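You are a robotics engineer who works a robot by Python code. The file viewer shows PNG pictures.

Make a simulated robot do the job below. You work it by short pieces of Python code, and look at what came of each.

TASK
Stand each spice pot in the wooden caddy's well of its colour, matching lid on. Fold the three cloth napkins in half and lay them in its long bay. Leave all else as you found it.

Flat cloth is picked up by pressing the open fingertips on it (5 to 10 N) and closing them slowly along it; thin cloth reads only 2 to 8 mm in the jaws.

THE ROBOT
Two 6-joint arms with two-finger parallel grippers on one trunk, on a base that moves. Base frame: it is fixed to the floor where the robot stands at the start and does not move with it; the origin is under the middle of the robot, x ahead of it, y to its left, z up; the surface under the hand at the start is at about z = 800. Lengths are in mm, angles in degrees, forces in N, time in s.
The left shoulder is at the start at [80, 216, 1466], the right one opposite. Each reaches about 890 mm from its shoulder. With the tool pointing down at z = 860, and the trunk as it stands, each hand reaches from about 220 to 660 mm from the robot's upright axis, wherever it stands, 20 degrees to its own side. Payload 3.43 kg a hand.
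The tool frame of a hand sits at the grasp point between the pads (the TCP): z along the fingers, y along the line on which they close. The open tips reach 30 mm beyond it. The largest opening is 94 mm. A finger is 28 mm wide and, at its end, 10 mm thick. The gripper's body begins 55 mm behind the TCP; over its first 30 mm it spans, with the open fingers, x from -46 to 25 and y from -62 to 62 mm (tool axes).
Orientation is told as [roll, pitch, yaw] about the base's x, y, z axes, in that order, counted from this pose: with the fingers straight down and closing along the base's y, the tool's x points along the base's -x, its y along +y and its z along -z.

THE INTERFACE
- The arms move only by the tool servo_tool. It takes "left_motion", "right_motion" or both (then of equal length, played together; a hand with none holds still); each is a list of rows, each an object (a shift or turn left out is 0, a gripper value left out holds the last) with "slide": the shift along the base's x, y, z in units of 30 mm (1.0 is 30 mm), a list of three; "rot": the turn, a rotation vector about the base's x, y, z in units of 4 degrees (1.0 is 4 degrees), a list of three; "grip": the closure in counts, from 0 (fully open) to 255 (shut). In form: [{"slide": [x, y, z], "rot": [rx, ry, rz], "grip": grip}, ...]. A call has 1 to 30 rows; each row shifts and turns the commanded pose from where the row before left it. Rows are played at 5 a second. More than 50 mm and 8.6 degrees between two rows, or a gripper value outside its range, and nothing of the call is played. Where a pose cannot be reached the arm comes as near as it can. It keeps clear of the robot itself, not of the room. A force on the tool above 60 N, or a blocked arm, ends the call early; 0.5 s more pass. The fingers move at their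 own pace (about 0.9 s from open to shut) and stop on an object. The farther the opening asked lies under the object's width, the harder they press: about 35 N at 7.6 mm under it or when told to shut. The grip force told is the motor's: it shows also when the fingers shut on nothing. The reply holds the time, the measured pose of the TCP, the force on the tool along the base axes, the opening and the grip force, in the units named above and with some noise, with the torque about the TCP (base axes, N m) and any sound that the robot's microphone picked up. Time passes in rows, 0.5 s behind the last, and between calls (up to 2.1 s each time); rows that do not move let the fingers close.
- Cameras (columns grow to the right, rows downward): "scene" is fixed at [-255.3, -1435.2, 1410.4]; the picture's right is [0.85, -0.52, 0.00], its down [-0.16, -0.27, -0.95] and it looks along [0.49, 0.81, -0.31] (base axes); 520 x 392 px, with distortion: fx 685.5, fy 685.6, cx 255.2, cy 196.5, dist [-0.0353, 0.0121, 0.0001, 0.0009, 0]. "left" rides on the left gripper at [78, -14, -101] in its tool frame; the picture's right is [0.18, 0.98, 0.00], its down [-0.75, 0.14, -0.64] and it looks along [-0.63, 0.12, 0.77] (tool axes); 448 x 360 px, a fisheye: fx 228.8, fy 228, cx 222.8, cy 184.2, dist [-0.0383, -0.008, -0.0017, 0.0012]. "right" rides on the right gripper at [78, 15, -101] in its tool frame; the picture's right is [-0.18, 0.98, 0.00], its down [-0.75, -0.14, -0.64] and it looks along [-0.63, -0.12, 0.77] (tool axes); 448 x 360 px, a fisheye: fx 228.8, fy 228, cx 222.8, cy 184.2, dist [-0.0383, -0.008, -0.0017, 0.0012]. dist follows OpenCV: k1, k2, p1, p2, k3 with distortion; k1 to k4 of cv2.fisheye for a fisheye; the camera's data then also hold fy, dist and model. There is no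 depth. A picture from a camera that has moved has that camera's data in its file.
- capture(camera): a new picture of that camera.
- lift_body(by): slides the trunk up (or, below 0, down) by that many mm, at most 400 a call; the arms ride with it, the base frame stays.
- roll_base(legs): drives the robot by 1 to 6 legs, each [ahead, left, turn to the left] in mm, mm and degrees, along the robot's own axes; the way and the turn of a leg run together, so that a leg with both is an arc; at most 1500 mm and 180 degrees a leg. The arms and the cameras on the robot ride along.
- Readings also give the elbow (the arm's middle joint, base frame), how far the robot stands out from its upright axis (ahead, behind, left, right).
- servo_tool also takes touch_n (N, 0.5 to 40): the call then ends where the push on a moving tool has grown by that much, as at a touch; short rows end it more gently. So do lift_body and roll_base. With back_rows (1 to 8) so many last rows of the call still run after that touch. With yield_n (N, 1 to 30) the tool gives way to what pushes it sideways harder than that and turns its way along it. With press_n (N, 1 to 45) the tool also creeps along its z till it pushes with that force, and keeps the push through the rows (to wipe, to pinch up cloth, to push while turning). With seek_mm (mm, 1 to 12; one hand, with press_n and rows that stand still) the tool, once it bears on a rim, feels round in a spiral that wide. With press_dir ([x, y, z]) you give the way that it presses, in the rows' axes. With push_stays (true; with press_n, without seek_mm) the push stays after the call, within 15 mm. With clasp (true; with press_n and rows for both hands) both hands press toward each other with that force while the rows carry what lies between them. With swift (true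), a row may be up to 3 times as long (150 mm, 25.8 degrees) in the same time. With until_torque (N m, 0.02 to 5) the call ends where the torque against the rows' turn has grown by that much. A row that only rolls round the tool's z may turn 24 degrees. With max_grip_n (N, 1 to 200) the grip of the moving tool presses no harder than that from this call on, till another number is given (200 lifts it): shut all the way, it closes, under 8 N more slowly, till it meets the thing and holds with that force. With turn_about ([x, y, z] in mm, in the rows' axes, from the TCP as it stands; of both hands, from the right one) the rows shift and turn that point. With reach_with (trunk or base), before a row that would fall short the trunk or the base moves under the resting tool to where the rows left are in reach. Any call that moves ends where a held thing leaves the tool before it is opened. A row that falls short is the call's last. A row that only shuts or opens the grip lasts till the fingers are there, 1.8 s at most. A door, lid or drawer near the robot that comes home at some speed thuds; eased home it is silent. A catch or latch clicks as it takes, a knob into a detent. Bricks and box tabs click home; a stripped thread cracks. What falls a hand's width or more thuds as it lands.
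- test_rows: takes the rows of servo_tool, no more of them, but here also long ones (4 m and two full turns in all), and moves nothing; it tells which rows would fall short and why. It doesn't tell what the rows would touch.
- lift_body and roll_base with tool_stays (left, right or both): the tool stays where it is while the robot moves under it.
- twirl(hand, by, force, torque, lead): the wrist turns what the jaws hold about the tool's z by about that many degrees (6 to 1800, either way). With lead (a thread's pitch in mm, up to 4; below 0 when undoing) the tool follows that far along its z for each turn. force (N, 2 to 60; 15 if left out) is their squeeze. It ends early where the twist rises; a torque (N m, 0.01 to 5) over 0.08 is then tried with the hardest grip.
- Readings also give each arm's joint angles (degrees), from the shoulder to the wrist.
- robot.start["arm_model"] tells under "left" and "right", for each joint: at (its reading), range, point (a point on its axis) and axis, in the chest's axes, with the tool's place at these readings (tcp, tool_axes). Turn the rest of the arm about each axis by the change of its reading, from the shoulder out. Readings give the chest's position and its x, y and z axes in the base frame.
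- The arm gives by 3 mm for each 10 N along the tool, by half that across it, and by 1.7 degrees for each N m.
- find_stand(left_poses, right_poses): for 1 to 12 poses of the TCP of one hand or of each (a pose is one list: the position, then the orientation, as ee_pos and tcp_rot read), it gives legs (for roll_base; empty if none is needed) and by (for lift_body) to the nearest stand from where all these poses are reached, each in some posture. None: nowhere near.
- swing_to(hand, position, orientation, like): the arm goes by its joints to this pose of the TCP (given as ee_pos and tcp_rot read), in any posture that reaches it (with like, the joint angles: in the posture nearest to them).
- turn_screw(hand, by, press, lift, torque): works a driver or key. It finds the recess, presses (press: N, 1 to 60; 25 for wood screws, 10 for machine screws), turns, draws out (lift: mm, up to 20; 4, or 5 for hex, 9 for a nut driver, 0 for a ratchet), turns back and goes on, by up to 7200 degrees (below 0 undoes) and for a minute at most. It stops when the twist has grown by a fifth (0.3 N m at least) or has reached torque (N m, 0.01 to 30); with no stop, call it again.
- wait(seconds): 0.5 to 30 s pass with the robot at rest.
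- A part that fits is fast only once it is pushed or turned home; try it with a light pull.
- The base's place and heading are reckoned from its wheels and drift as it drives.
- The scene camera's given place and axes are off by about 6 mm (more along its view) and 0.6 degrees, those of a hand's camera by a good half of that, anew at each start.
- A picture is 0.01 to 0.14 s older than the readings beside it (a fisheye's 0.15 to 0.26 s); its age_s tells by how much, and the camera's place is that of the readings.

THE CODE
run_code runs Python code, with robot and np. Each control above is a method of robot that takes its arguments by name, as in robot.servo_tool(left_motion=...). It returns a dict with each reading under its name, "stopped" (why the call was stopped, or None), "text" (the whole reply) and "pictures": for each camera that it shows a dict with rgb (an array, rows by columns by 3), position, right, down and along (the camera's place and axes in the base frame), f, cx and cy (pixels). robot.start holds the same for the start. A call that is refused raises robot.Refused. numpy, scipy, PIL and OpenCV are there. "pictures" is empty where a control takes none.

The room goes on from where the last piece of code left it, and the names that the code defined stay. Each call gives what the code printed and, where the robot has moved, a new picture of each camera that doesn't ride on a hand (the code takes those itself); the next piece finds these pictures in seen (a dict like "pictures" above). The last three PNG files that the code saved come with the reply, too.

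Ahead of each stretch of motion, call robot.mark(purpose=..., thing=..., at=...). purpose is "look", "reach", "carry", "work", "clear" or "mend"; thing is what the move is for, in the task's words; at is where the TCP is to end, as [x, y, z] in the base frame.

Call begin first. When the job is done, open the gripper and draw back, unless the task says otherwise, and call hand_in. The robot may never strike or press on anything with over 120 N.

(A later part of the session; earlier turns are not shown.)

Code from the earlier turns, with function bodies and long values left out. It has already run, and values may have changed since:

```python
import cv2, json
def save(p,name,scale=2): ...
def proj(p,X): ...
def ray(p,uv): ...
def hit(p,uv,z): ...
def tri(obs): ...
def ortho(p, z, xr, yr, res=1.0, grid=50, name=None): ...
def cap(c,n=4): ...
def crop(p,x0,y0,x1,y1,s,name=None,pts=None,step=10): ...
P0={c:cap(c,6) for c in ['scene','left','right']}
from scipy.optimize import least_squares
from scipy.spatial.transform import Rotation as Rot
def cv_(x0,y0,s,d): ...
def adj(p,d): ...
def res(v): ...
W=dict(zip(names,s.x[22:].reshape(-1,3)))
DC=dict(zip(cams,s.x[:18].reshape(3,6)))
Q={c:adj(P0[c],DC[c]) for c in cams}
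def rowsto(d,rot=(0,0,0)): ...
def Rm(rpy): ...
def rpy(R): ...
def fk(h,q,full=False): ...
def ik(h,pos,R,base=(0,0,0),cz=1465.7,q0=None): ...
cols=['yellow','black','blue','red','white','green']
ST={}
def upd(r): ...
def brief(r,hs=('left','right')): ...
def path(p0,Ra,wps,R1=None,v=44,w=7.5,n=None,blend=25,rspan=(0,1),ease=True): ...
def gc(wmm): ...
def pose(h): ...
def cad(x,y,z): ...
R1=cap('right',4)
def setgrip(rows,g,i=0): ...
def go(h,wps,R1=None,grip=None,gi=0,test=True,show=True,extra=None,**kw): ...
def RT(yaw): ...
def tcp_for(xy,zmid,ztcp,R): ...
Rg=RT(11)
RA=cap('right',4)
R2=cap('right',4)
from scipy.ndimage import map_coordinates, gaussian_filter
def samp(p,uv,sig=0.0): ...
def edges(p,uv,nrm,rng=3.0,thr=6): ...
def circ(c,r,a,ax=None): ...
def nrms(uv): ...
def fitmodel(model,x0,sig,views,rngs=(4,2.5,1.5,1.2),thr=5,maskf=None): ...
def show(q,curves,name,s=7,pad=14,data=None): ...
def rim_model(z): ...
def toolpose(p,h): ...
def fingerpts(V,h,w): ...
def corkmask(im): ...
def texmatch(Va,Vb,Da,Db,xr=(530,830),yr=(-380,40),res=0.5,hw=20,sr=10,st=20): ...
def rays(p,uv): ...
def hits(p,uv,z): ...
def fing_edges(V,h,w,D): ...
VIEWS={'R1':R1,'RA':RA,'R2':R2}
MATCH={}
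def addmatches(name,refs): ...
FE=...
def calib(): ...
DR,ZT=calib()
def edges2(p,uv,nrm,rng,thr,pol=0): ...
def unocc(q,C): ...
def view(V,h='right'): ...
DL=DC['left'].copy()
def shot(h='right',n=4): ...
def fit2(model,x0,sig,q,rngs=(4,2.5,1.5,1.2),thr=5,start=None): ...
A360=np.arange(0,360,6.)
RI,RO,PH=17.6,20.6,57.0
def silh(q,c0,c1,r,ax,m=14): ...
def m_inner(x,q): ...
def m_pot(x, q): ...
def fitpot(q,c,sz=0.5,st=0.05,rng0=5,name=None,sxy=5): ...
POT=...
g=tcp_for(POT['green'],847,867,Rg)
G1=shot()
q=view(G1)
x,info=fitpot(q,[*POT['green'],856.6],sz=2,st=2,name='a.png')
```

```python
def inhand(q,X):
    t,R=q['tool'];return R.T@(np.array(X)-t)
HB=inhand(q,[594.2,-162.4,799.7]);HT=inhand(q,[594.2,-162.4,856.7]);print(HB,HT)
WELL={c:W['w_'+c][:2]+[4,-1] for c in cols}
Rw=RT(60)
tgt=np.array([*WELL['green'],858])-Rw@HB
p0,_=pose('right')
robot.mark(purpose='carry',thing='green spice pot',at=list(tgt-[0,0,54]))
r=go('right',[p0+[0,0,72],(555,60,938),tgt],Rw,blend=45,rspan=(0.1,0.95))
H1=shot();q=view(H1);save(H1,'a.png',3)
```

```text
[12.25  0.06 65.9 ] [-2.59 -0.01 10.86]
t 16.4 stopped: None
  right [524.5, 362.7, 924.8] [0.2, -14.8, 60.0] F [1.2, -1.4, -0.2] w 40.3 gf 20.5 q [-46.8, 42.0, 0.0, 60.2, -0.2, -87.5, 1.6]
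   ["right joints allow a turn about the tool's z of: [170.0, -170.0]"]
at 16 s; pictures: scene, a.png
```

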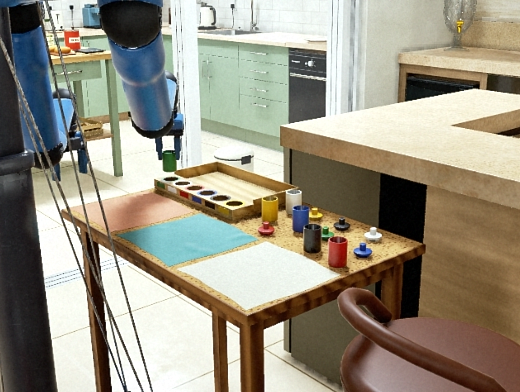

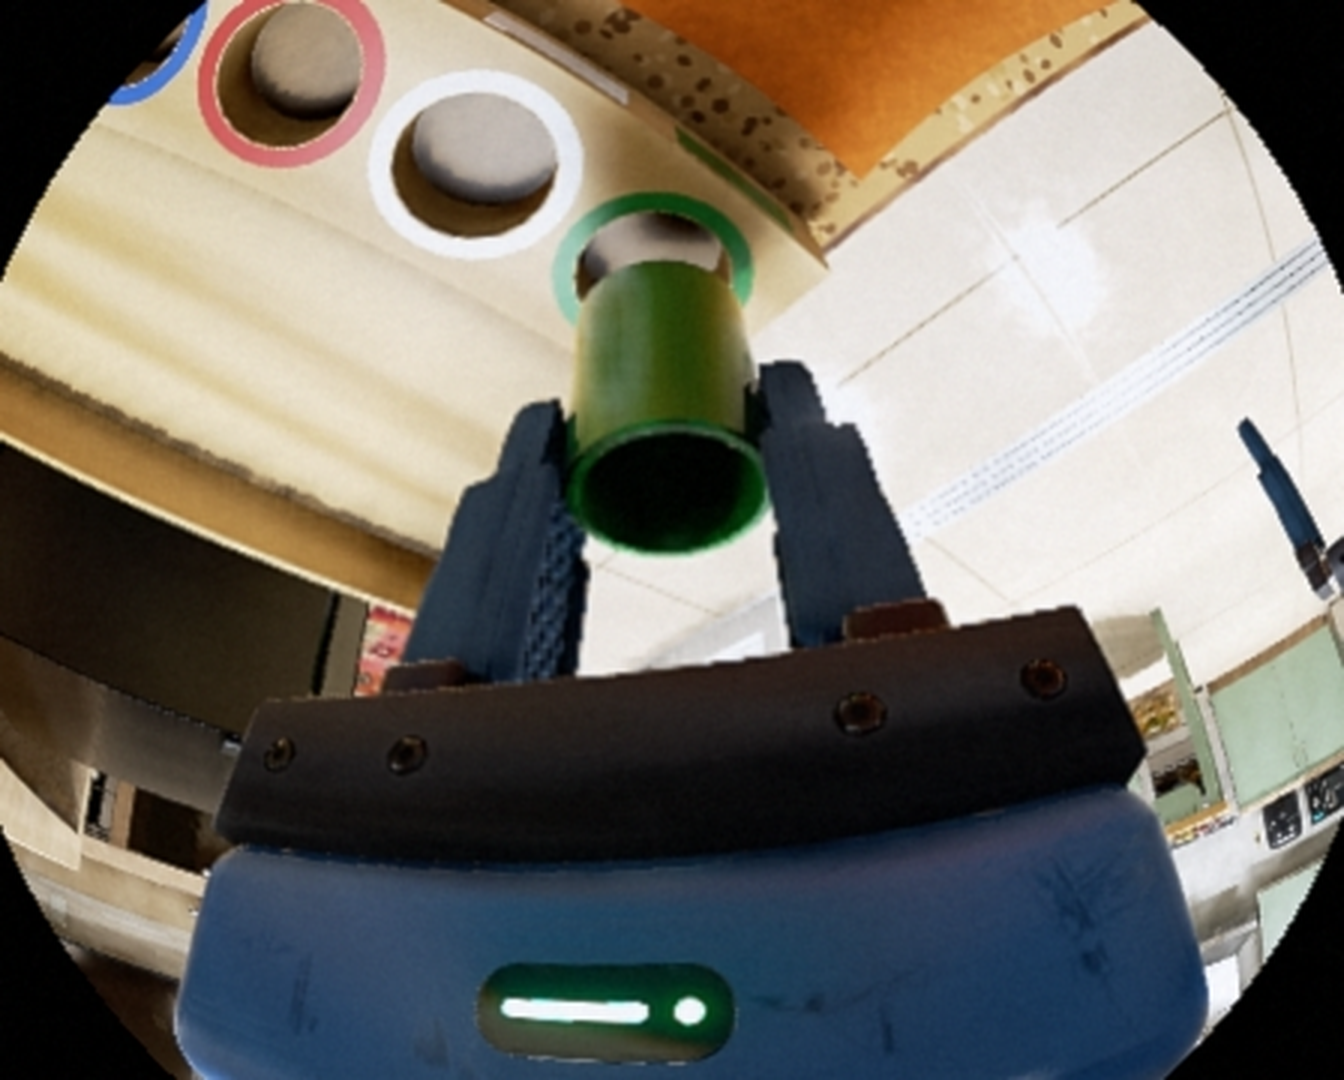

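```python
IDX={c:i for i,c in enumerate(cols)}
RW,RR=21.8,27.8
def m_wells(ks):
    def m(x,q):
        a=np.radians(x[3]);u=np.array([-np.sin(a),np.cos(a),0]);out=[]
        for k in ks:
            c=x[:3]+u*x[4]*k;out+=[(circ(c,x[5],A360),c,0),(circ(c,x[6],A360),c,0)]
        return out
    return m
def fitwell(q,c,ks,z=832.3,sz=1.5,name=None,sp=0.15,extra=[]):
    m=m_wells(ks)
    x,info=fit2(m,[*c,z,8.95,61.0,RW,RR],[5,5,sz,0.3,sp,0.2,0.2],q,rngs=(4,3,2,1.5,1.2))
    if name: show(q,[a[0] for a in m(x,q)]+extra,name,s=7)
    return x,info
def heldpot(q,HT,H=55.0,sH=0.3):
    t,R=q['tool'];c=t+R@HT
    x,info=fit2(m_pot,[*c,0,0,18.1,RO,H],[2,2,1,1,1,0.3,0.1,sH],q,rngs=(3,2,1.5,1.2))
    ax=Rot.from_rotvec(np.radians([x[3],x[4],0])).as_matrix()
    return x,info,x[:3]-ax[:,2]*57
xp,info,bot=heldpot(q,HT,sH=2);print(xp,info,bot);t,R=q['tool'];print('pred',t+R@HT,t+R@HB)
q['cyl']=[(bot,21.5,bot[2],bot[2]+57)]
xw,info=fitwell(q,WELL['green'],[0,-1,-2],name='a.png',extra=[m[0] for m in m_pot(xp,q)]);print(xw,info)
xw2,info=fitwell(q,WELL['green'],[0],sz=0.1,z=xw[2]);print(xw2,info)
```

```text
[527.79 367.68 915.82   0.11   0.14  18.28  20.6   58.17] [(58, -0.03, 0.83), (7, -0.24, 0.57), (15, 0.25, 0.73), (13, -0.41, 0.69), (12, -0.1, 0.92), (24, 0.01, 0.71)] [527.65 367.78 858.82]
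pred [527.57 367.6  914.89] [527.24 367.45 857.89]
[528.64 367.17 833.39   8.82  60.99  21.95  28.66] [(32, -0.08, 0.66), (40, 0.14, 1.0), (60, -0.07, 0.83), (60, -0.12, 0.97), (44, 0.15, 0.91), (38, 0.0, 1.0)]
[528.6  367.01 833.39   8.95  61.    21.92  28.47] [(33, -0.02, 0.64), (40, 0.02, 1.0)]
at 16 s; pictures: a.png
```

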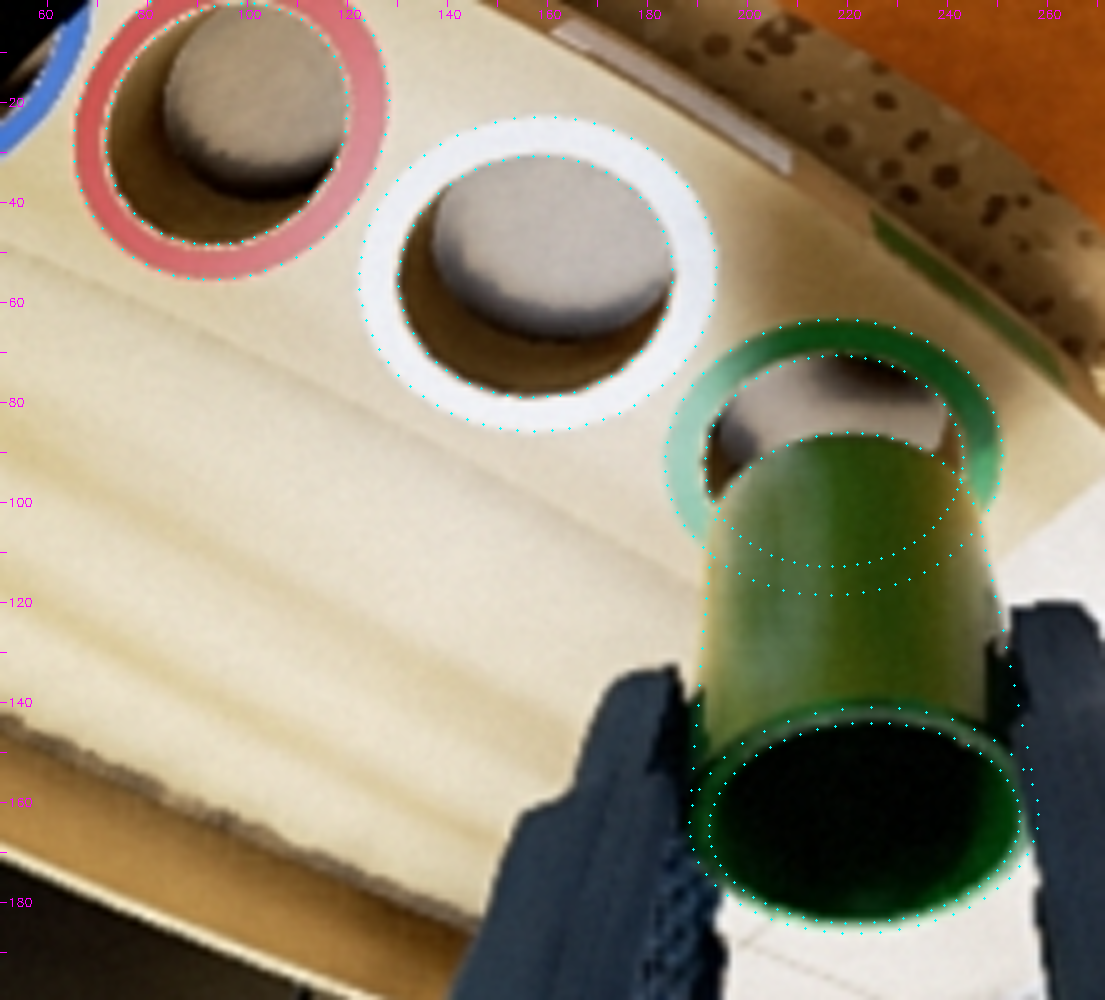

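```python
RW,RR=21.95,28.6
def lower(h,dxy,dz,touch=6,step=5,**kw):
    n=max(2,int(np.ceil(dz/step)));rows=[]
    for i in range(n):
        f=0.5 if i<2 else 0
        rows.append({'slide':[dxy[0]*f/30,dxy[1]*f/30,-dz/n/30]})
    r=upd(robot.servo_tool(**{h+'_motion':rows},touch_n=touch,**kw));brief(r,(h,));return r
r=lower('right',[1.1,-0.5],57)
V=shot();save(V,'a.png',2)
```

```text
t 19.3 stopped: stopped in row 12 (right hand): the force on the tool changed by as much as was asked; the commanded pose now lies on the row's line, as far along as the tool got
  right [526.7, 363.4, 877.1] [0.2, -14.9, 60.0] F [-1.2, -0.4, 0.1] w 40.3 gf 20.7 q [-46.6, 42.1, 0.0, 51.6, -0.2, -78.8, 1.5]
   ["right joints allow a turn about the tool's z of: [170.0, -170.0]", "stopped in row 12 (right hand): the force on the tool changed by as much as was asked; the commanded pose now lies on the row's line, as far along as the tool got"]
at 19 s; pictures: scene, a.png
```

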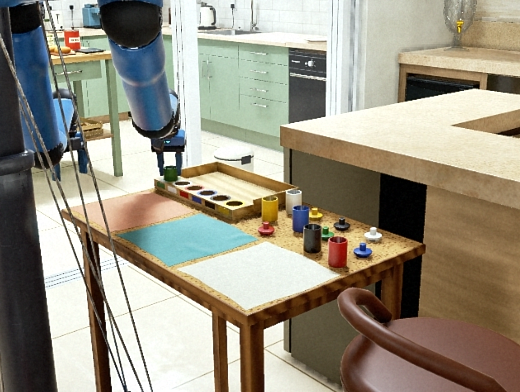

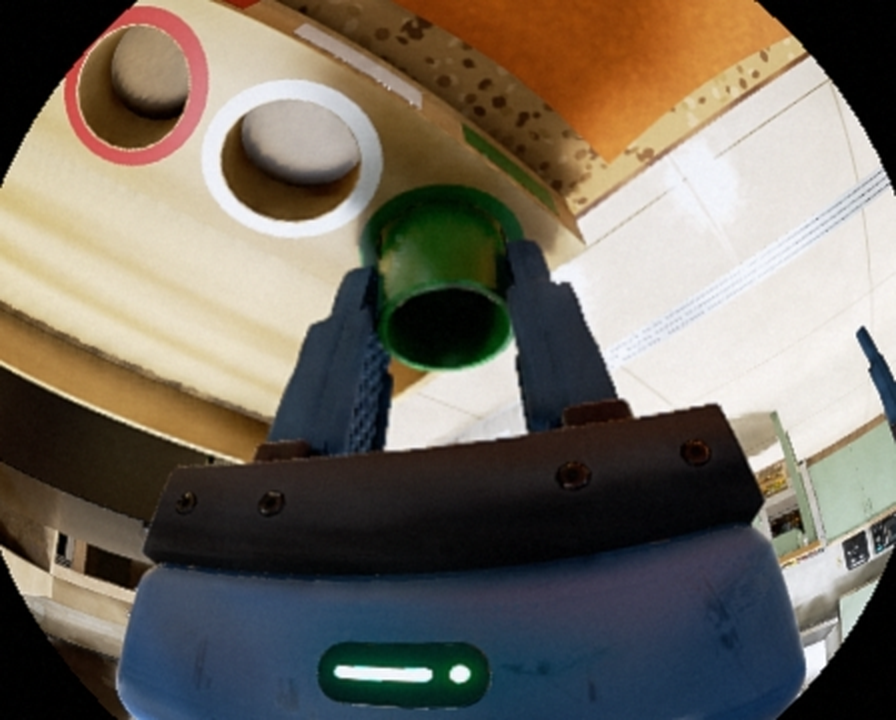

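```python
H1b=V
for VV in (H1,H1b):
    q=view(VV);t,R=q['tool'];bot=t+R@HB;q['cyl']=[(bot,21.5,bot[2],bot[2]+57)]
    xw,info=fitwell(q,[528.6,367.1],[0,-1,-2],z=833.3);print(xw,info)
    a=np.radians(xw[3]);u=np.array([-np.sin(a),np.cos(a),0])
    for k in (-1,-2):
        c=xw[:3]+u*xw[4]*k;d=c-q['position'];a0=np.degrees(np.arctan2(d[1],d[0]))
        m=lambda x,q:[(circ([c[0],c[1],x[0]],xw[5],a0+np.linspace(-60,60,30)),[c[0],c[1],x[0]],0)]
        for z0 in (805,809,812): print(k,z0,fit2(m,[z0],[5],q))
print(heldpot(q,HT,H=58),t+R@HB)
show(q,[circ([c[0],c[1],z],xw[5],A360) for c in [xw[:3]-u*61] for z in (833.3,810,804)],'a.png',s=10)
```

```text
[528.64 367.16 833.4    8.82  60.99  21.95  28.66] [(32, -0.08, 0.66), (40, 0.14, 1.0), (60, -0.06, 0.85), (60, -0.12, 0.97), (44, 0.16, 0.89), (38, -0.0, 1.0)]
-1 805 (array([807.44]), [(18, -0.03, 0.5)])
-1 809 (array([807.46]), [(18, -0.02, 0.5)])
-1 812 (array([812.26]), [(25, 0.01, 0.88)])
-2 805 (array([805.07]), [(18, 0.14, 0.67)])
-2 809 (array([811.89]), [(30, -0.01, 0.97)])
-2 812 (array([811.89]), [(30, -0.01, 0.97)])
[529.26 367.3  833.24   8.82  60.99  21.94  28.65] [(14, -0.45, 0.36), (29, 0.08, 0.9), (57, -0.02, 0.79), (60, -0.09, 0.98), (37, 0.06, 0.81), (36, 0.04, 1.0)]
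-1 805 (array([801.55]), [(18, -0.04, 0.33)])
-1 809 (array([808.49]), [(13, 0.0, 0.85)])
-1 812 (array([811.68]), [(24, 0.03, 0.83)])
-2 805 (array([803.35]), [(14, 0.01, 0.64)])
-2 809 (array([811.56]), [(21, -0.05, 0.9)])
-2 812 (array([811.56]), [(21, -0.05, 0.9)])
(array([531.06, 368.86, 866.99,   0.23,   0.29,  18.89,  20.57,  58.  ]), [(18, 0.02, 1.0), (9, -0.02, 0.89), (0, 0, 0), (0, 0, 0), (0, 0, 0), (0, 0, 0)], array([530.77, 369.09, 809.99])) [529.53 368.06 810.06]
at 19 s; pictures: a.png
```

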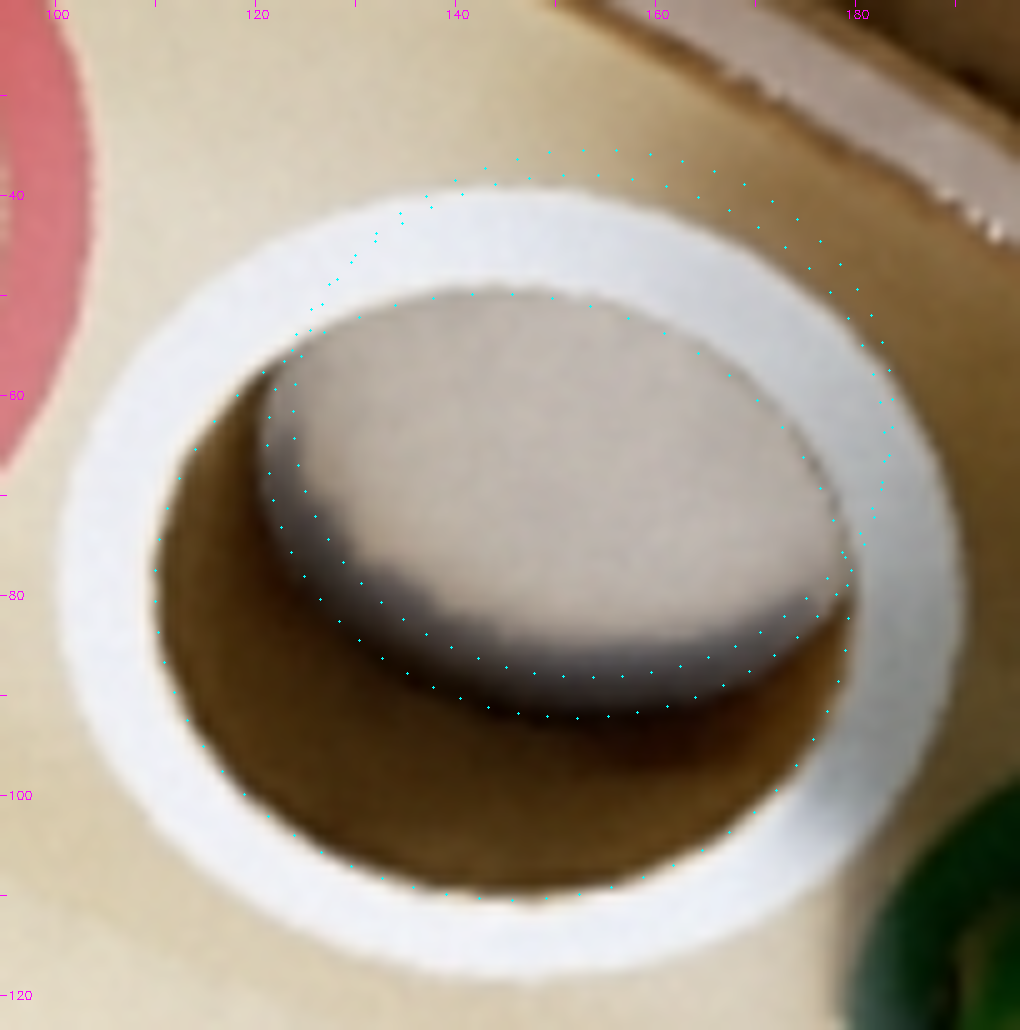

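```python
def release_and_go(tgt,Rn,wopen,wnext,up=45,via=None,thing='',nextthing=''):
    p0,Ra=pose('right')
    wps=[p0+[0,0,up+12]]+(via or [])+[tgt]
    rows=path(p0,Ra,wps,Rn,blend=30,rspan=(0.12,0.92))
    rows=[{'grip':gc(wopen)}]+rows
    if wnext!=wopen: rows[5]['grip']=gc(wnext)
    t=robot.test_rows(right_motion=rows)['text']
    if not t.startswith('every'): raise RuntimeError(t)
    robot.mark(purpose='reach',thing=nextthing,at=list(tgt))
    r=upd(robot.servo_tool(right_motion=rows));brief(r,('right',));return r
Rg=RT(9)
g=tcp_for(POT['white'],847,867,Rg)
r=release_and_go(g+[0,0,48],Rg,56,56,nextthing='white spice pot')
V=shot();q=view(V)
x,info=fitpot(q,[*POT['white'],856.6],name='a.png');print(x,info)
save(V,'b.png',2);VW=V
```

```text
t 23.1 stopped: None
  right [711.1, -1.1, 914.5] [0.0, -14.8, 8.9] F [1.0, -1.4, -0.4] w 56.1 gf 0.1 q [-8.6, 22.8, 0.0, 91.4, -3.7, -99.9, 13.6]
   ["right joints allow a turn about the tool's z of: [150.0, -180.0]"]
[717.    -3.46 856.66   0.     0.01  17.86  21.11  55.67] [(60, -0.01, 0.9), (30, 0.09, 1.0), (19, -0.1, 0.74), (13, -0.2, 0.85), (13, 0.25, 0.69), (21, 0.04, 0.81)]
at 23 s; pictures: scene, a.png, b.png
```

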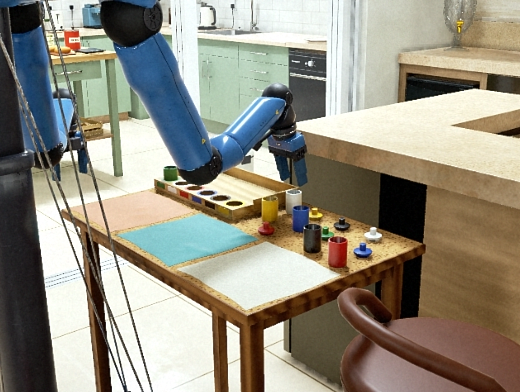

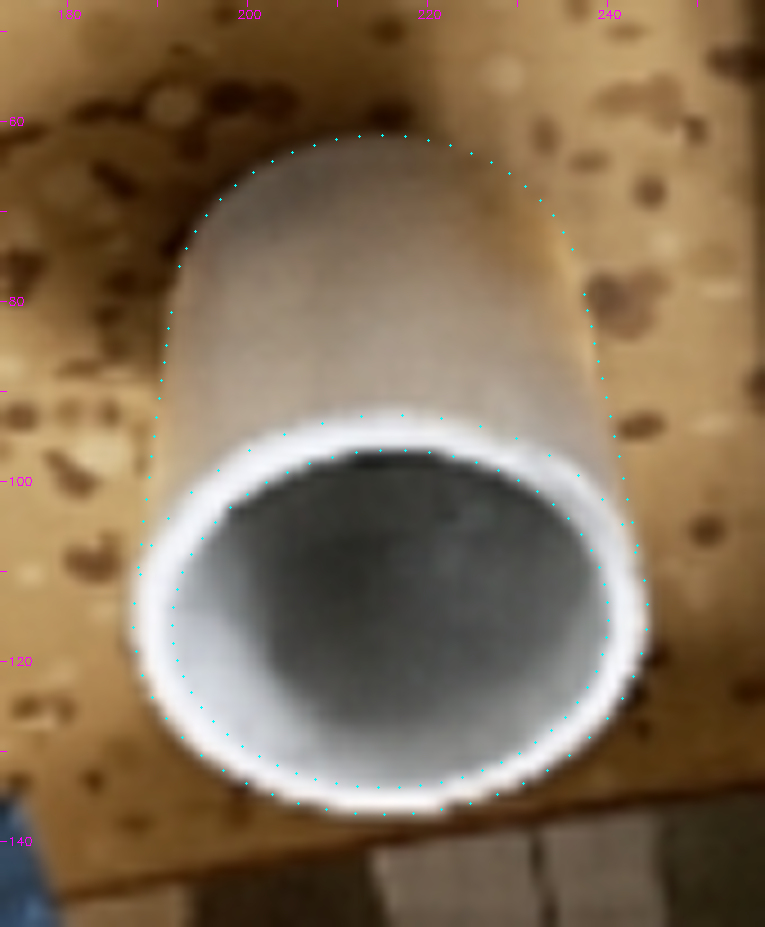

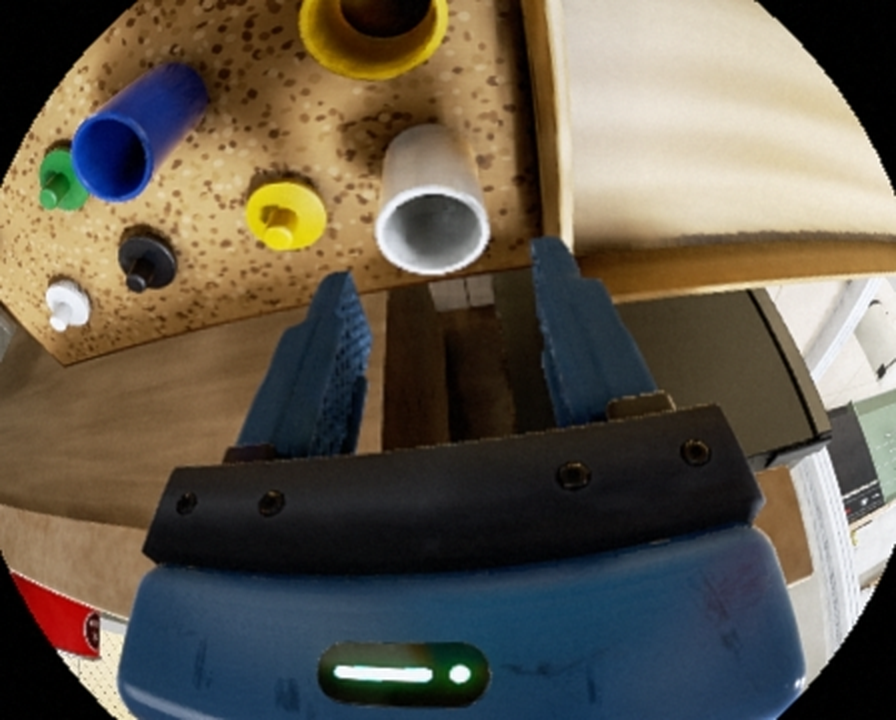

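```python
def shift(Va,Vb,**kw):
    m=texmatch(Va,Vb,DR,DR,sr=16,**kw)
    A=hits(adj(Va,DR),m[:,:2],799.6);B=hits(adj(Vb,DR),m[:,2:],799.6)
    return len(m),np.median(B-A,0),np.std(B-A,0),A.mean(0)
print(shift(R1,VW));print(shift(R2,VW));print(shift(R2,G1))
q=view(VW)
print(fitpot(q,[*POT['blue'],856.6]))
for nm in ('R2','RA'): print(fitpot(view(VIEWS[nm]),[*POT['white'],856.6]))
V2=shot();print(V2['position'],VW['position'],np.abs(V2['rgb'].astype(float)-VW['rgb']).mean())
ortho(q,800,(630,830),(-200,100),0.3,grid=20,name='a.png')
ortho(view(R1),800,(630,830),(-200,100),0.3,grid=20,name='b.png')
ortho(Q['left'],800,(630,830),(-200,100),0.3,grid=20,name='c.png')
```

```text
(59, array([ 0.38, -2.45,  0.  ]), array([0.25, 0.2 , 0.  ]), array([ 734.69, -212.92,  799.6 ]))
(25, array([ 1.08, -1.35,  0.  ]), array([0.23, 0.6 , 0.  ]), array([ 751.33, -274.22,  799.6 ]))
(64, array([0.35, 0.27, 0.  ]), array([0.64, 0.41, 0.  ]), array([ 643.1 , -138.41,  799.6 ]))
(array([ 659.41, -120.62,  856.79,    0.  ,    0.02,   17.8 ,   20.8 ,   55.31]), [(53, 0.01, 0.89), (30, 0.03, 0.93), (10, -0.11, 0.3), (14, -0.23, 0.86), (11, 0.81, 0.18), (22, 0.04, 0.91)])
(array([717.52,   2.04, 856.59,   0.  ,  -0.  ,  16.59,  20.62,  55.84]), [(18, 0.06, 0.89), (15, -0.29, 0.73), (4, -0.44, 0.5), (0, 0, 0), (13, -0.03, 0.85), (10, 0.12, 0.6)])
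(array([717.31,   0.23, 856.54,  -0.  ,  -0.01,  16.59,  20.61,  55.93]), [(16, 0.08, 1.0), (14, -0.24, 0.71), (5, -0.41, 0.6), (0, 0, 0), (14, 0.24, 0.86), (7, -0.01, 0.71)])
[609.2  -1.6 991.9] [609.2  -1.6 991.9] 2.092844742063492
at 23 s; pictures: a.png, b.png, c.png
```

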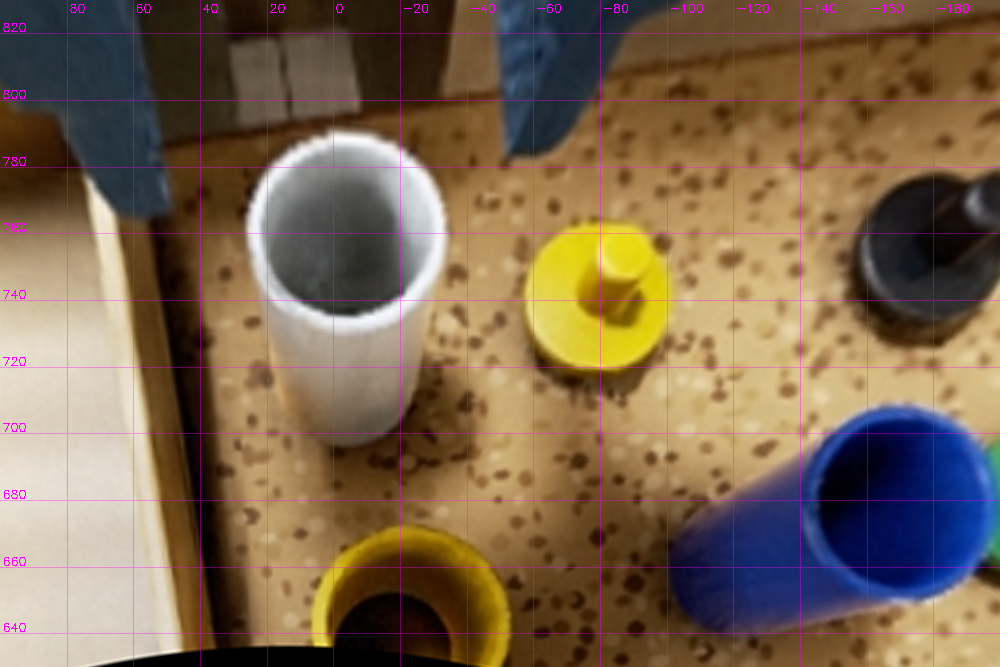

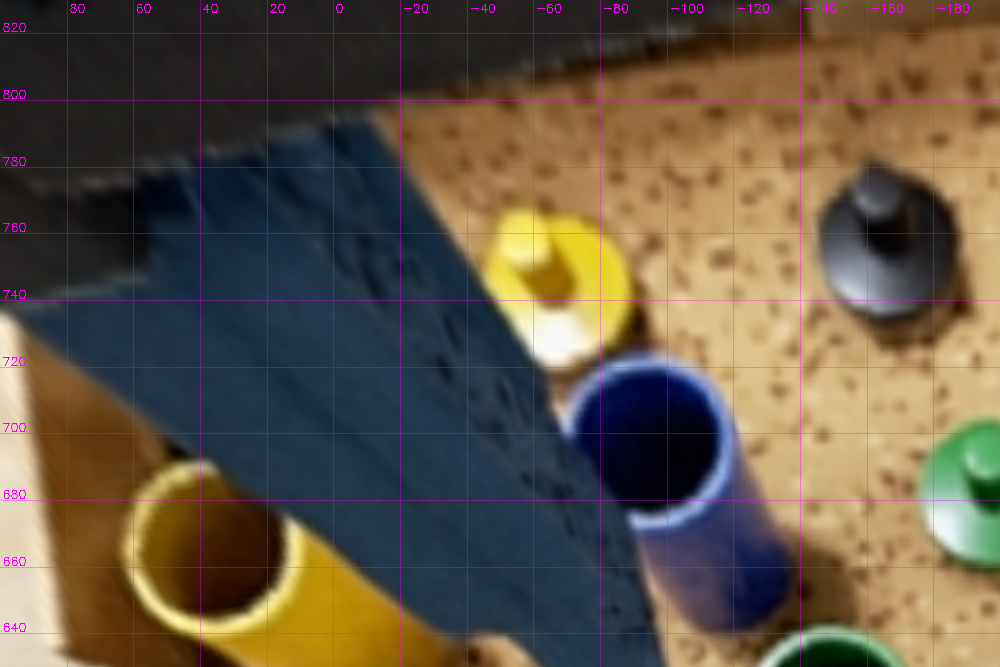

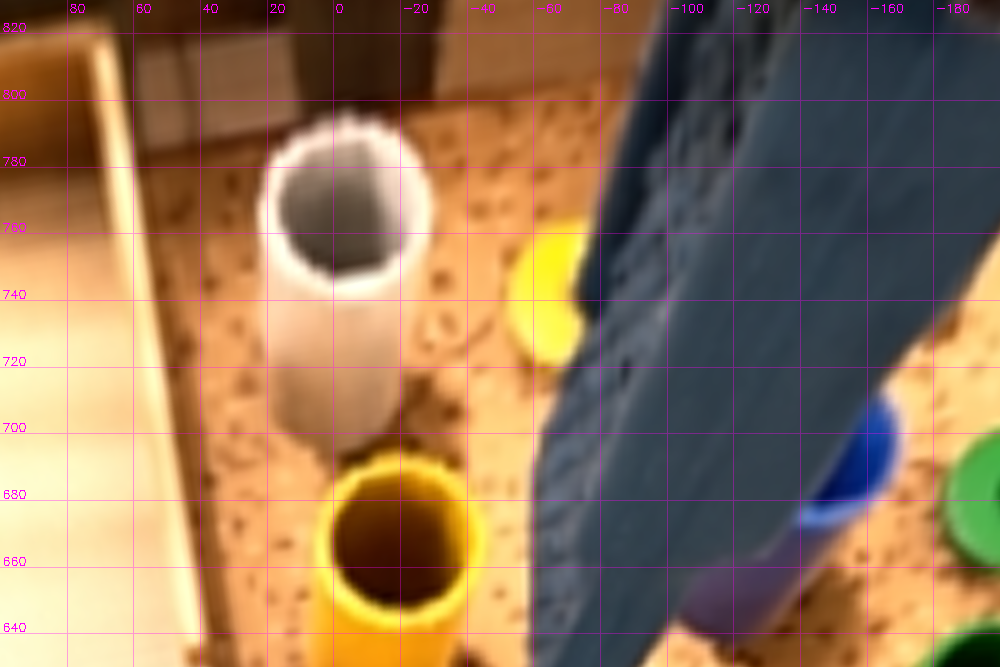

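```python
print(fitpot(view(V2),[717,-2,856.6])[0],V2['age_s'])
r=upd(robot.wait(seconds=0.5));brief(r,('right',))
V3=shot();print(V3['position'],fitpot(view(V3),[717,-2,856.6])[0],shift(R1,V3))
```

```text
[717.02  -3.47 856.66   0.     0.01  17.87  21.1   55.74] 0.228
t 23.6 stopped: None
  right [710.8, -0.7, 914.5] [0.0, -14.8, 8.9] F [1.0, -1.3, -0.4] w 56.1 gf 0.0 q [-8.7, 22.8, 0.0, 91.4, -3.8, -99.8, 13.6]
[608.9  -1.2 991.8] [716.62  -1.12 856.61   0.03   0.    17.99  21.18  56.47] (57, array([-0.3 , -0.63,  0.  ]), array([0.22, 0.15, 0.  ]), array([ 734.42, -213.79,  799.6 ]))
at 24 s; pictures: scene
```

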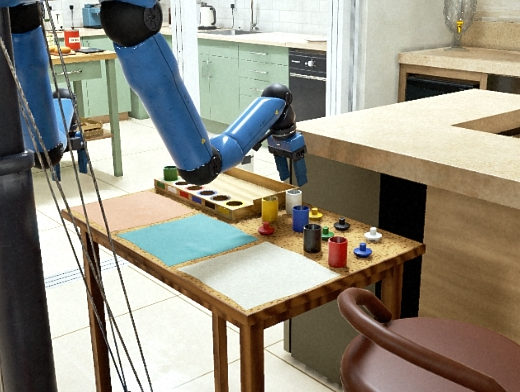

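```python
VIEWS={'R1':R1,'G1':G1,'V3':V3};MATCH={}
addmatches('G1',['R1']);addmatches('V3',['R1','G1'])
DR,ZT=calib()
for nm,c in [('R1','green'),('G1','green'),('R1','blue'),('V3','blue'),('V3','white'),('R1','black'),('G1','black'),('R1','red'),('G1','red'),('R1','yellow'),('G1','yellow')]:
    print(nm,c,fitpot(view(VIEWS[nm]),[*POT[c],856.6],sz=1)[0])
```

```text
R1 G1 34
R1 V3 57
G1 V3 18
D [-0.39  2.17  3.46 -0.14 -0.02 -0.08] zt 800.29 gap 1.05 sd [0.33 0.51 1.36 0.11 0.11 0.1  1.03 0.4 ] rms 0.29361365832763797
[[-0.04 -0.1  -0.52  0.02  0.01 -0.02]
 [ 0.12  0.09  0.87 -0.02  0.01  0.  ]
 [-0.07 -0.09 -0.03  0.01 -0.02  0.01]]
R1 green [ 594.5  -162.11  857.18   -0.     -0.     17.67   20.64   57.05]
G1 green [ 594.66 -162.49  857.13   -0.03   -0.01   18.47   20.6    61.38]
R1 blue [ 659.92 -117.62  856.79    0.01   -0.     17.49   20.75   55.67]
V3 blue [ 657.93 -117.04  858.91   -0.      0.01   17.65   20.64   54.55]
V3 white [714.04  -1.19 859.89   0.01   0.01  17.54  20.65  55.01]
R1 black [ 607.01 -240.96  856.9     0.     -0.01   17.69   20.64   55.  ]
G1 black [ 607.72 -242.28  857.09   -0.27    0.02   18.44   20.6    57.01]
R1 red [ 607.14 -335.64  856.83   -0.01    0.01   17.75   21.04   54.32]
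G1 red [ 606.13 -336.24  858.3    -0.56    0.01   17.68   20.64   56.24]
R1 yellow [634.28 -13.24 856.48   0.    -0.    17.25  21.05  55.74]
G1 yellow [634.7  -11.54 856.7   -0.01  -0.01  17.51  21.07  56.88]
at 24 s; pictures: none, as the robot has not moved
```

```python
SET=[{'slide':[0,0,0]},{'slide':[0,0,0]}]
def pickpot(c,xy,Rg):
    global HB,HT
    g=tcp_for(xy,847,867,Rg)
    robot.mark(purpose='reach',thing=c+' spice pot',at=list(g))
    r=go('right',[g+[0,0,22],g],Rg,v=25,extra=[{'grip':255}],max_grip_n=20)
    assert 38<r['right_grip_width']<43 and r['stopped'] is None
    V=shot();q=view(V);t,R=q['tool']
    # the jaws centre it sideways
    X=np.array([*xy,857.0]);ht=inhand(q,X);X=X-R[:,1]*ht[1]
    HT=inhand(q,X);HB=inhand(q,X-[0,0,57]);print('in hand',ht,HT,HB);return V
def carrypot(c,yaw,via,ks):
    Rw=RT(yaw);tgt=np.array([*WELL[c],858])-Rw@HB;p0,_=pose('right')
    robot.mark(purpose='carry',thing=c+' spice pot',at=list(tgt-[0,0,47]))
    r=go('right',[p0+[0,0,74]]+via+[tgt],Rw,blend=40,rspan=(0.1,0.95),extra=SET)
    return measure_over(c,ks)
def measure_over(c,ks):
    V=shot();q=view(V);t,R=q['tool']
    xp,info,bot=heldpot(q,HT,H=57,sH=1.5);print('pot',xp,info);print('bottom',bot,'pred',t+R@HB)
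    q['cyl']=[(bot,21.5,bot[2],bot[2]+57)]+[(WELL[k],21.5,811,869) for k in DONE]
    xw,info=fitwell(q,WELL[c],ks,z=833.3,sz=0.7,name='a.png',extra=[m[0] for m in m_pot(xp,q)]);print('well',xw,info)
    d=xw[:2]-0.5*(bot+t+R@HB)[:2];print('offset',d);return V,d,xw
DONE=['green']
a=np.radians(8.82);U=np.array([-np.sin(a),np.cos(a)])
WELL={c:np.array([528.8,367.1])+U*61*(IDX[c]-5) for c in cols}
x=fitpot(view(V3),[*POT['white'],857.2],sz=0.1)[0];print(x)
GV=pickpot('white',x[:2],Rg)
HV,d,xw=carrypot('white',55,[(600,170,940)],[0,-1,-2])
```

```text
[716.1   -1.18 857.2    0.01   0.01  17.89  21.07  56.23]
t 26.3 stopped: None
  right [711.4, -2.3, 867.6] [-0.3, -14.9, 9.0] F [-1.4, -1.0, 0.2] w 40.9 gf 20.6 q [-8.6, 21.0, 0.0, 85.5, -4.0, -92.1, 14.0]
   ["right joints allow a turn about the tool's z of: [150.0, -180.0]"]
in hand [-1.78  0.37 11.4 ] [-1.78  0.   11.4 ] [12.94  0.28 66.47]
t 29.7 stopped: None
  right [535.0, 303.1, 925.3] [0.1, -15.0, 55.3] F [0.6, -0.4, -0.7] w 40.9 gf 20.7 q [-43.3, 33.2, 0.0, 76.1, -0.7, -94.3, 2.7]
   ["right joints allow a turn about the tool's z of: [170.0, -170.0]"]
pot [537.72 306.84 915.66   0.39   0.09  17.77  20.67  56.35] [(57, 0.01, 0.89), (29, 0.12, 0.79), (12, 0.02, 0.17), (13, -0.11, 0.92), (13, -0.27, 0.62), (24, -0.03, 0.92)]
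bottom [537.62 307.23 858.66] pred [537.74 307.36 857.55]
well [537.78 306.86 832.98   9.55  60.97  21.89  28.64] [(35, -0.41, 0.74), (40, -0.16, 0.85), (59, 0.05, 0.85), (60, -0.02, 0.98), (60, 0.09, 0.97), (46, 0.08, 1.0)]
offset [ 0.1  -0.43]
at 30 s; pictures: scene, a.png
```

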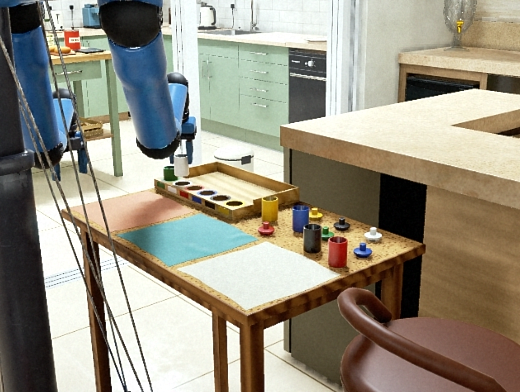

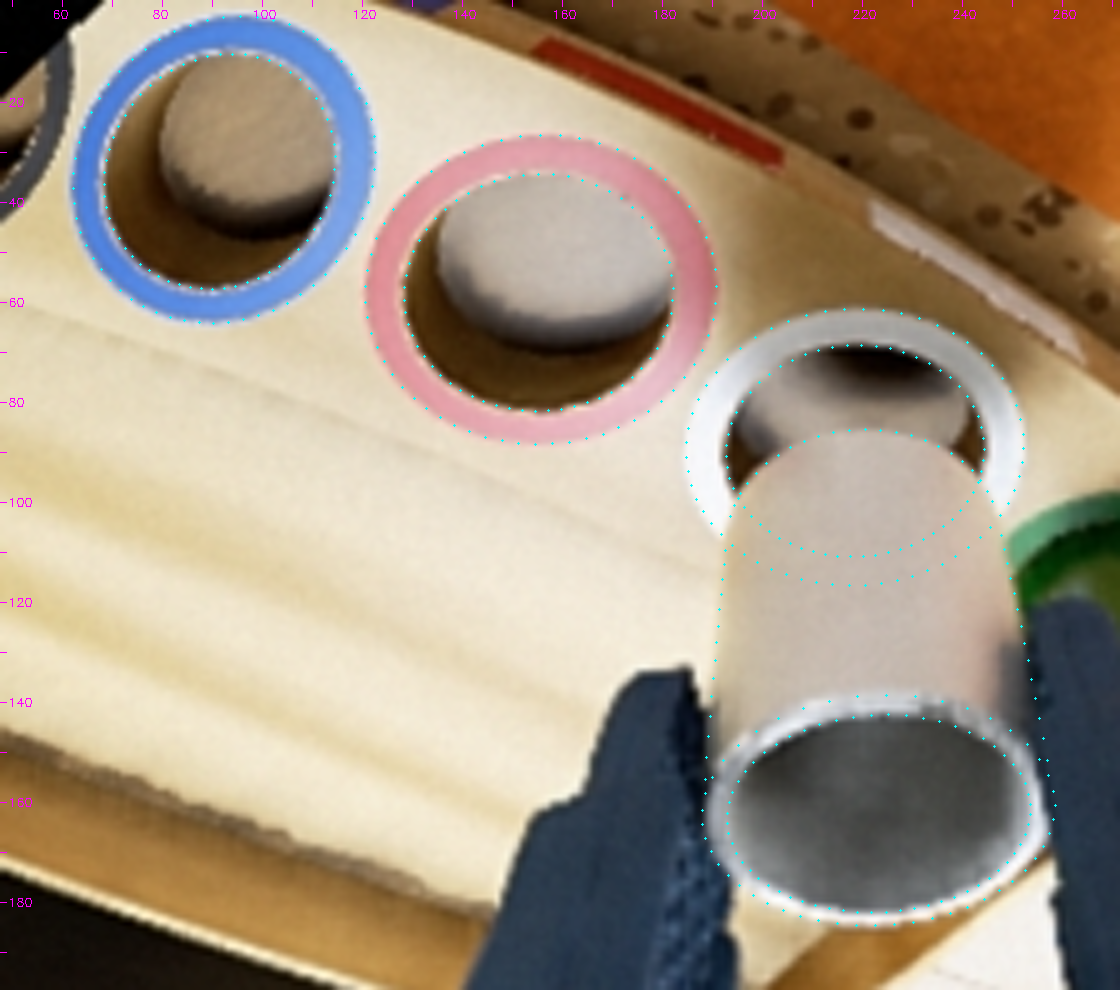

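```python
def seatpot(c,d):
    r=lower('right',d,51)
    p,R=pose('right');zb=(p+R@HB)[2];print('pot bottom z',zb)
    assert zb<813.5
    DONE.append(c)
def updwells(c,xw):
    a=np.radians(xw[3]);U=np.array([-np.sin(a),np.cos(a)])
    WELL[c]=xw[:2].copy()
    for k in cols:
        if k not in DONE: WELL[k]=xw[:2]+U*61*(IDX[k]-IDX[c])
def release_and_go(tgt,Rn,wopen,wnext,up=45,via=None,nextthing=''):
    p0,Ra=pose('right')
    wps=[p0+[0,0,up+12]]+(via or [])+[tgt]
    rows=path(p0,Ra,wps,Rn,blend=30,rspan=(0.12,0.92))
    rows=[{'grip':gc(wopen)}]+rows+SET
    if wnext!=wopen: rows[5]['grip']=gc(wnext)
    t=robot.test_rows(right_motion=rows)['text']
    if not t.startswith('every'): raise RuntimeError(t)
    robot.mark(purpose='reach',thing=nextthing,at=list(tgt))
    r=upd(robot.servo_tool(right_motion=rows));brief(r,('right',));return r
updwells('white',xw);seatpot('white',d)
Rg=RT(-5)
g=tcp_for(POT['red'],847,867,Rg)
r=release_and_go(g+[0,0,48],Rg,56,56,via=[(590,0,925)],nextthing='red spice pot')
V=shot();q=view(V)
x,info=fitpot(q,[*POT['red'],857.2],sz=0.1,name='a.png');print(x,info)
```

```text
t 32.7 stopped: stopped in row 11 (right hand): the force on the tool changed by as much as was asked; the commanded pose now lies on the row's line, as far along as the tool got
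  right [535.6, 303.1, 878.7] [0.1, -15.0, 55.3] F [-0.3, -0.6, -0.3] w 40.9 gf 20.0 q [-43.2, 32.0, 0.0, 69.8, -0.7, -86.7, 2.8]
   ["right joints allow a turn about the tool's z of: [170.0, -170.0]", "stopped in row 11 (right hand): the force on the tool changed by as much as was asked; the commanded pose now lies on the row's line, as far along as the tool got"]
pot bottom z 811.1462738845137
t 37.6 stopped: None
  right [600.6, -335.4, 914.5] [0.3, -15.1, -5.2] F [-0.2, -0.6, -1.8] w 55.8 gf 0.2 q [36.7, 4.1, 0.0, 117.5, 4.8, -107.2, -14.6]
   ["right joints allow a turn about the tool's z of: [180.0, -150.0]"]
[ 605.16 -335.9   857.2    -0.01   -0.     17.94   20.8    56.01] [(59, -0.01, 0.8), (28, -0.14, 0.64), (6, -1.0, 0.0), (14, -0.01, 0.79), (10, 0.41, 0.6), (23, 0.05, 0.96)]
at 38 s; pictures: scene, a.png
```

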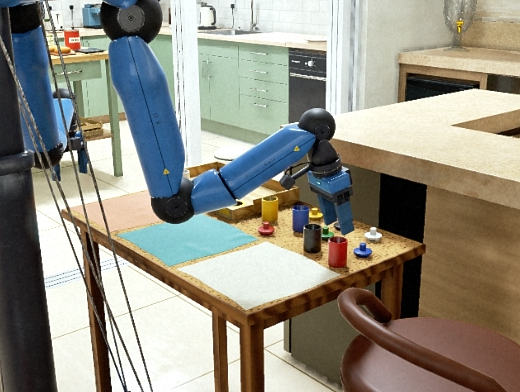

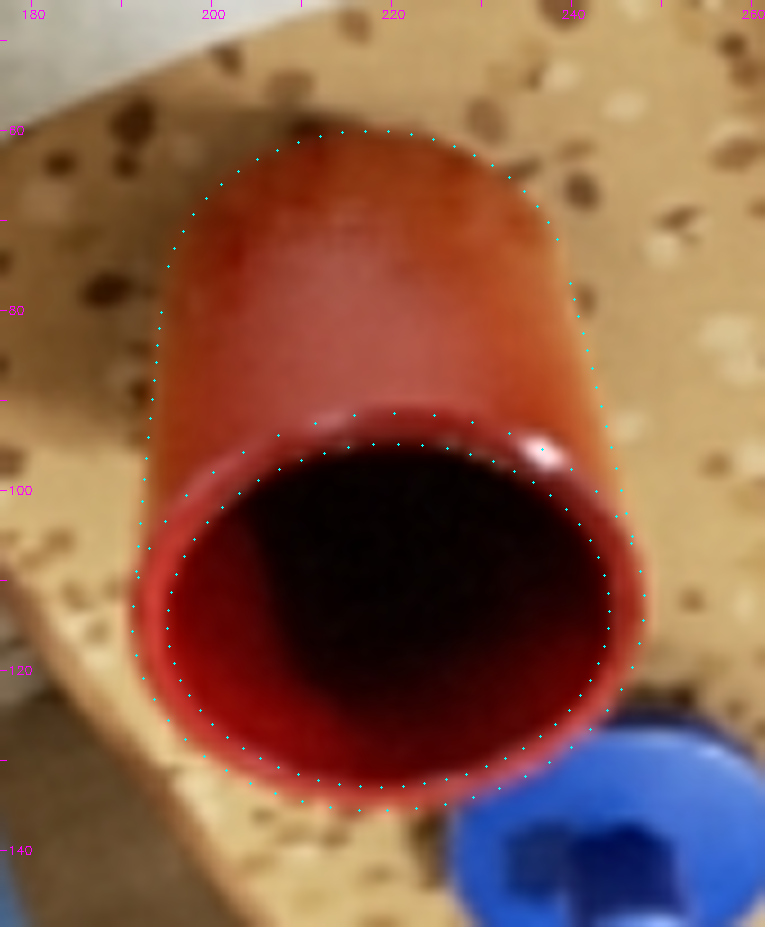

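```python
VRED=V
GV=pickpot('red',x[:2],Rg)
HV,d,xw=carrypot('red',50,[(590,-50,938)],[0,-1,-2])
```

```text
t 40.1 stopped: None
  right [600.4, -335.9, 867.1] [-0.3, -14.8, -5.1] F [0.0, -0.4, -0.5] w 41.2 gf 20.1 q [36.4, 1.5, 0.0, 111.6, 3.9, -98.8, -15.3]
   ["right joints allow a turn about the tool's z of: [180.0, -150.0]"]
in hand [-2.16  0.52 10.92] [-2.16  0.   10.92] [12.42  0.3  66.02]
t 44.2 stopped: None
  right [544.4, 243.6, 924.4] [-0.1, -15.3, 49.9] F [0.6, -1.3, -1.7] w 41.2 gf 19.7 q [-39.4, 25.9, 0.0, 88.3, -1.2, -98.8, 4.1]
   ["right joints allow a turn about the tool's z of: [160.0, -170.0]"]
pot [549.09 248.38 914.37   0.64   0.03  18.38  20.56  57.64] [(56, -0.02, 0.93), (15, 0.31, 0.47), (18, 0.08, 0.89), (11, -0.19, 0.82), (9, -0.14, 0.78), (23, -0.01, 0.65)]
bottom [549.05 249.02 857.37] pred [548.26 248.12 857.28]
well [547.26 246.9  832.49   8.91  60.98  21.8   28.57] [(36, -0.25, 0.61), (40, 0.04, 1.0), (59, -0.06, 0.83), (60, -0.03, 1.0), (60, 0.23, 0.68), (60, 0.03, 1.0)]
offset [-1.4  -1.67]
at 44 s; pictures: scene, a.png
```

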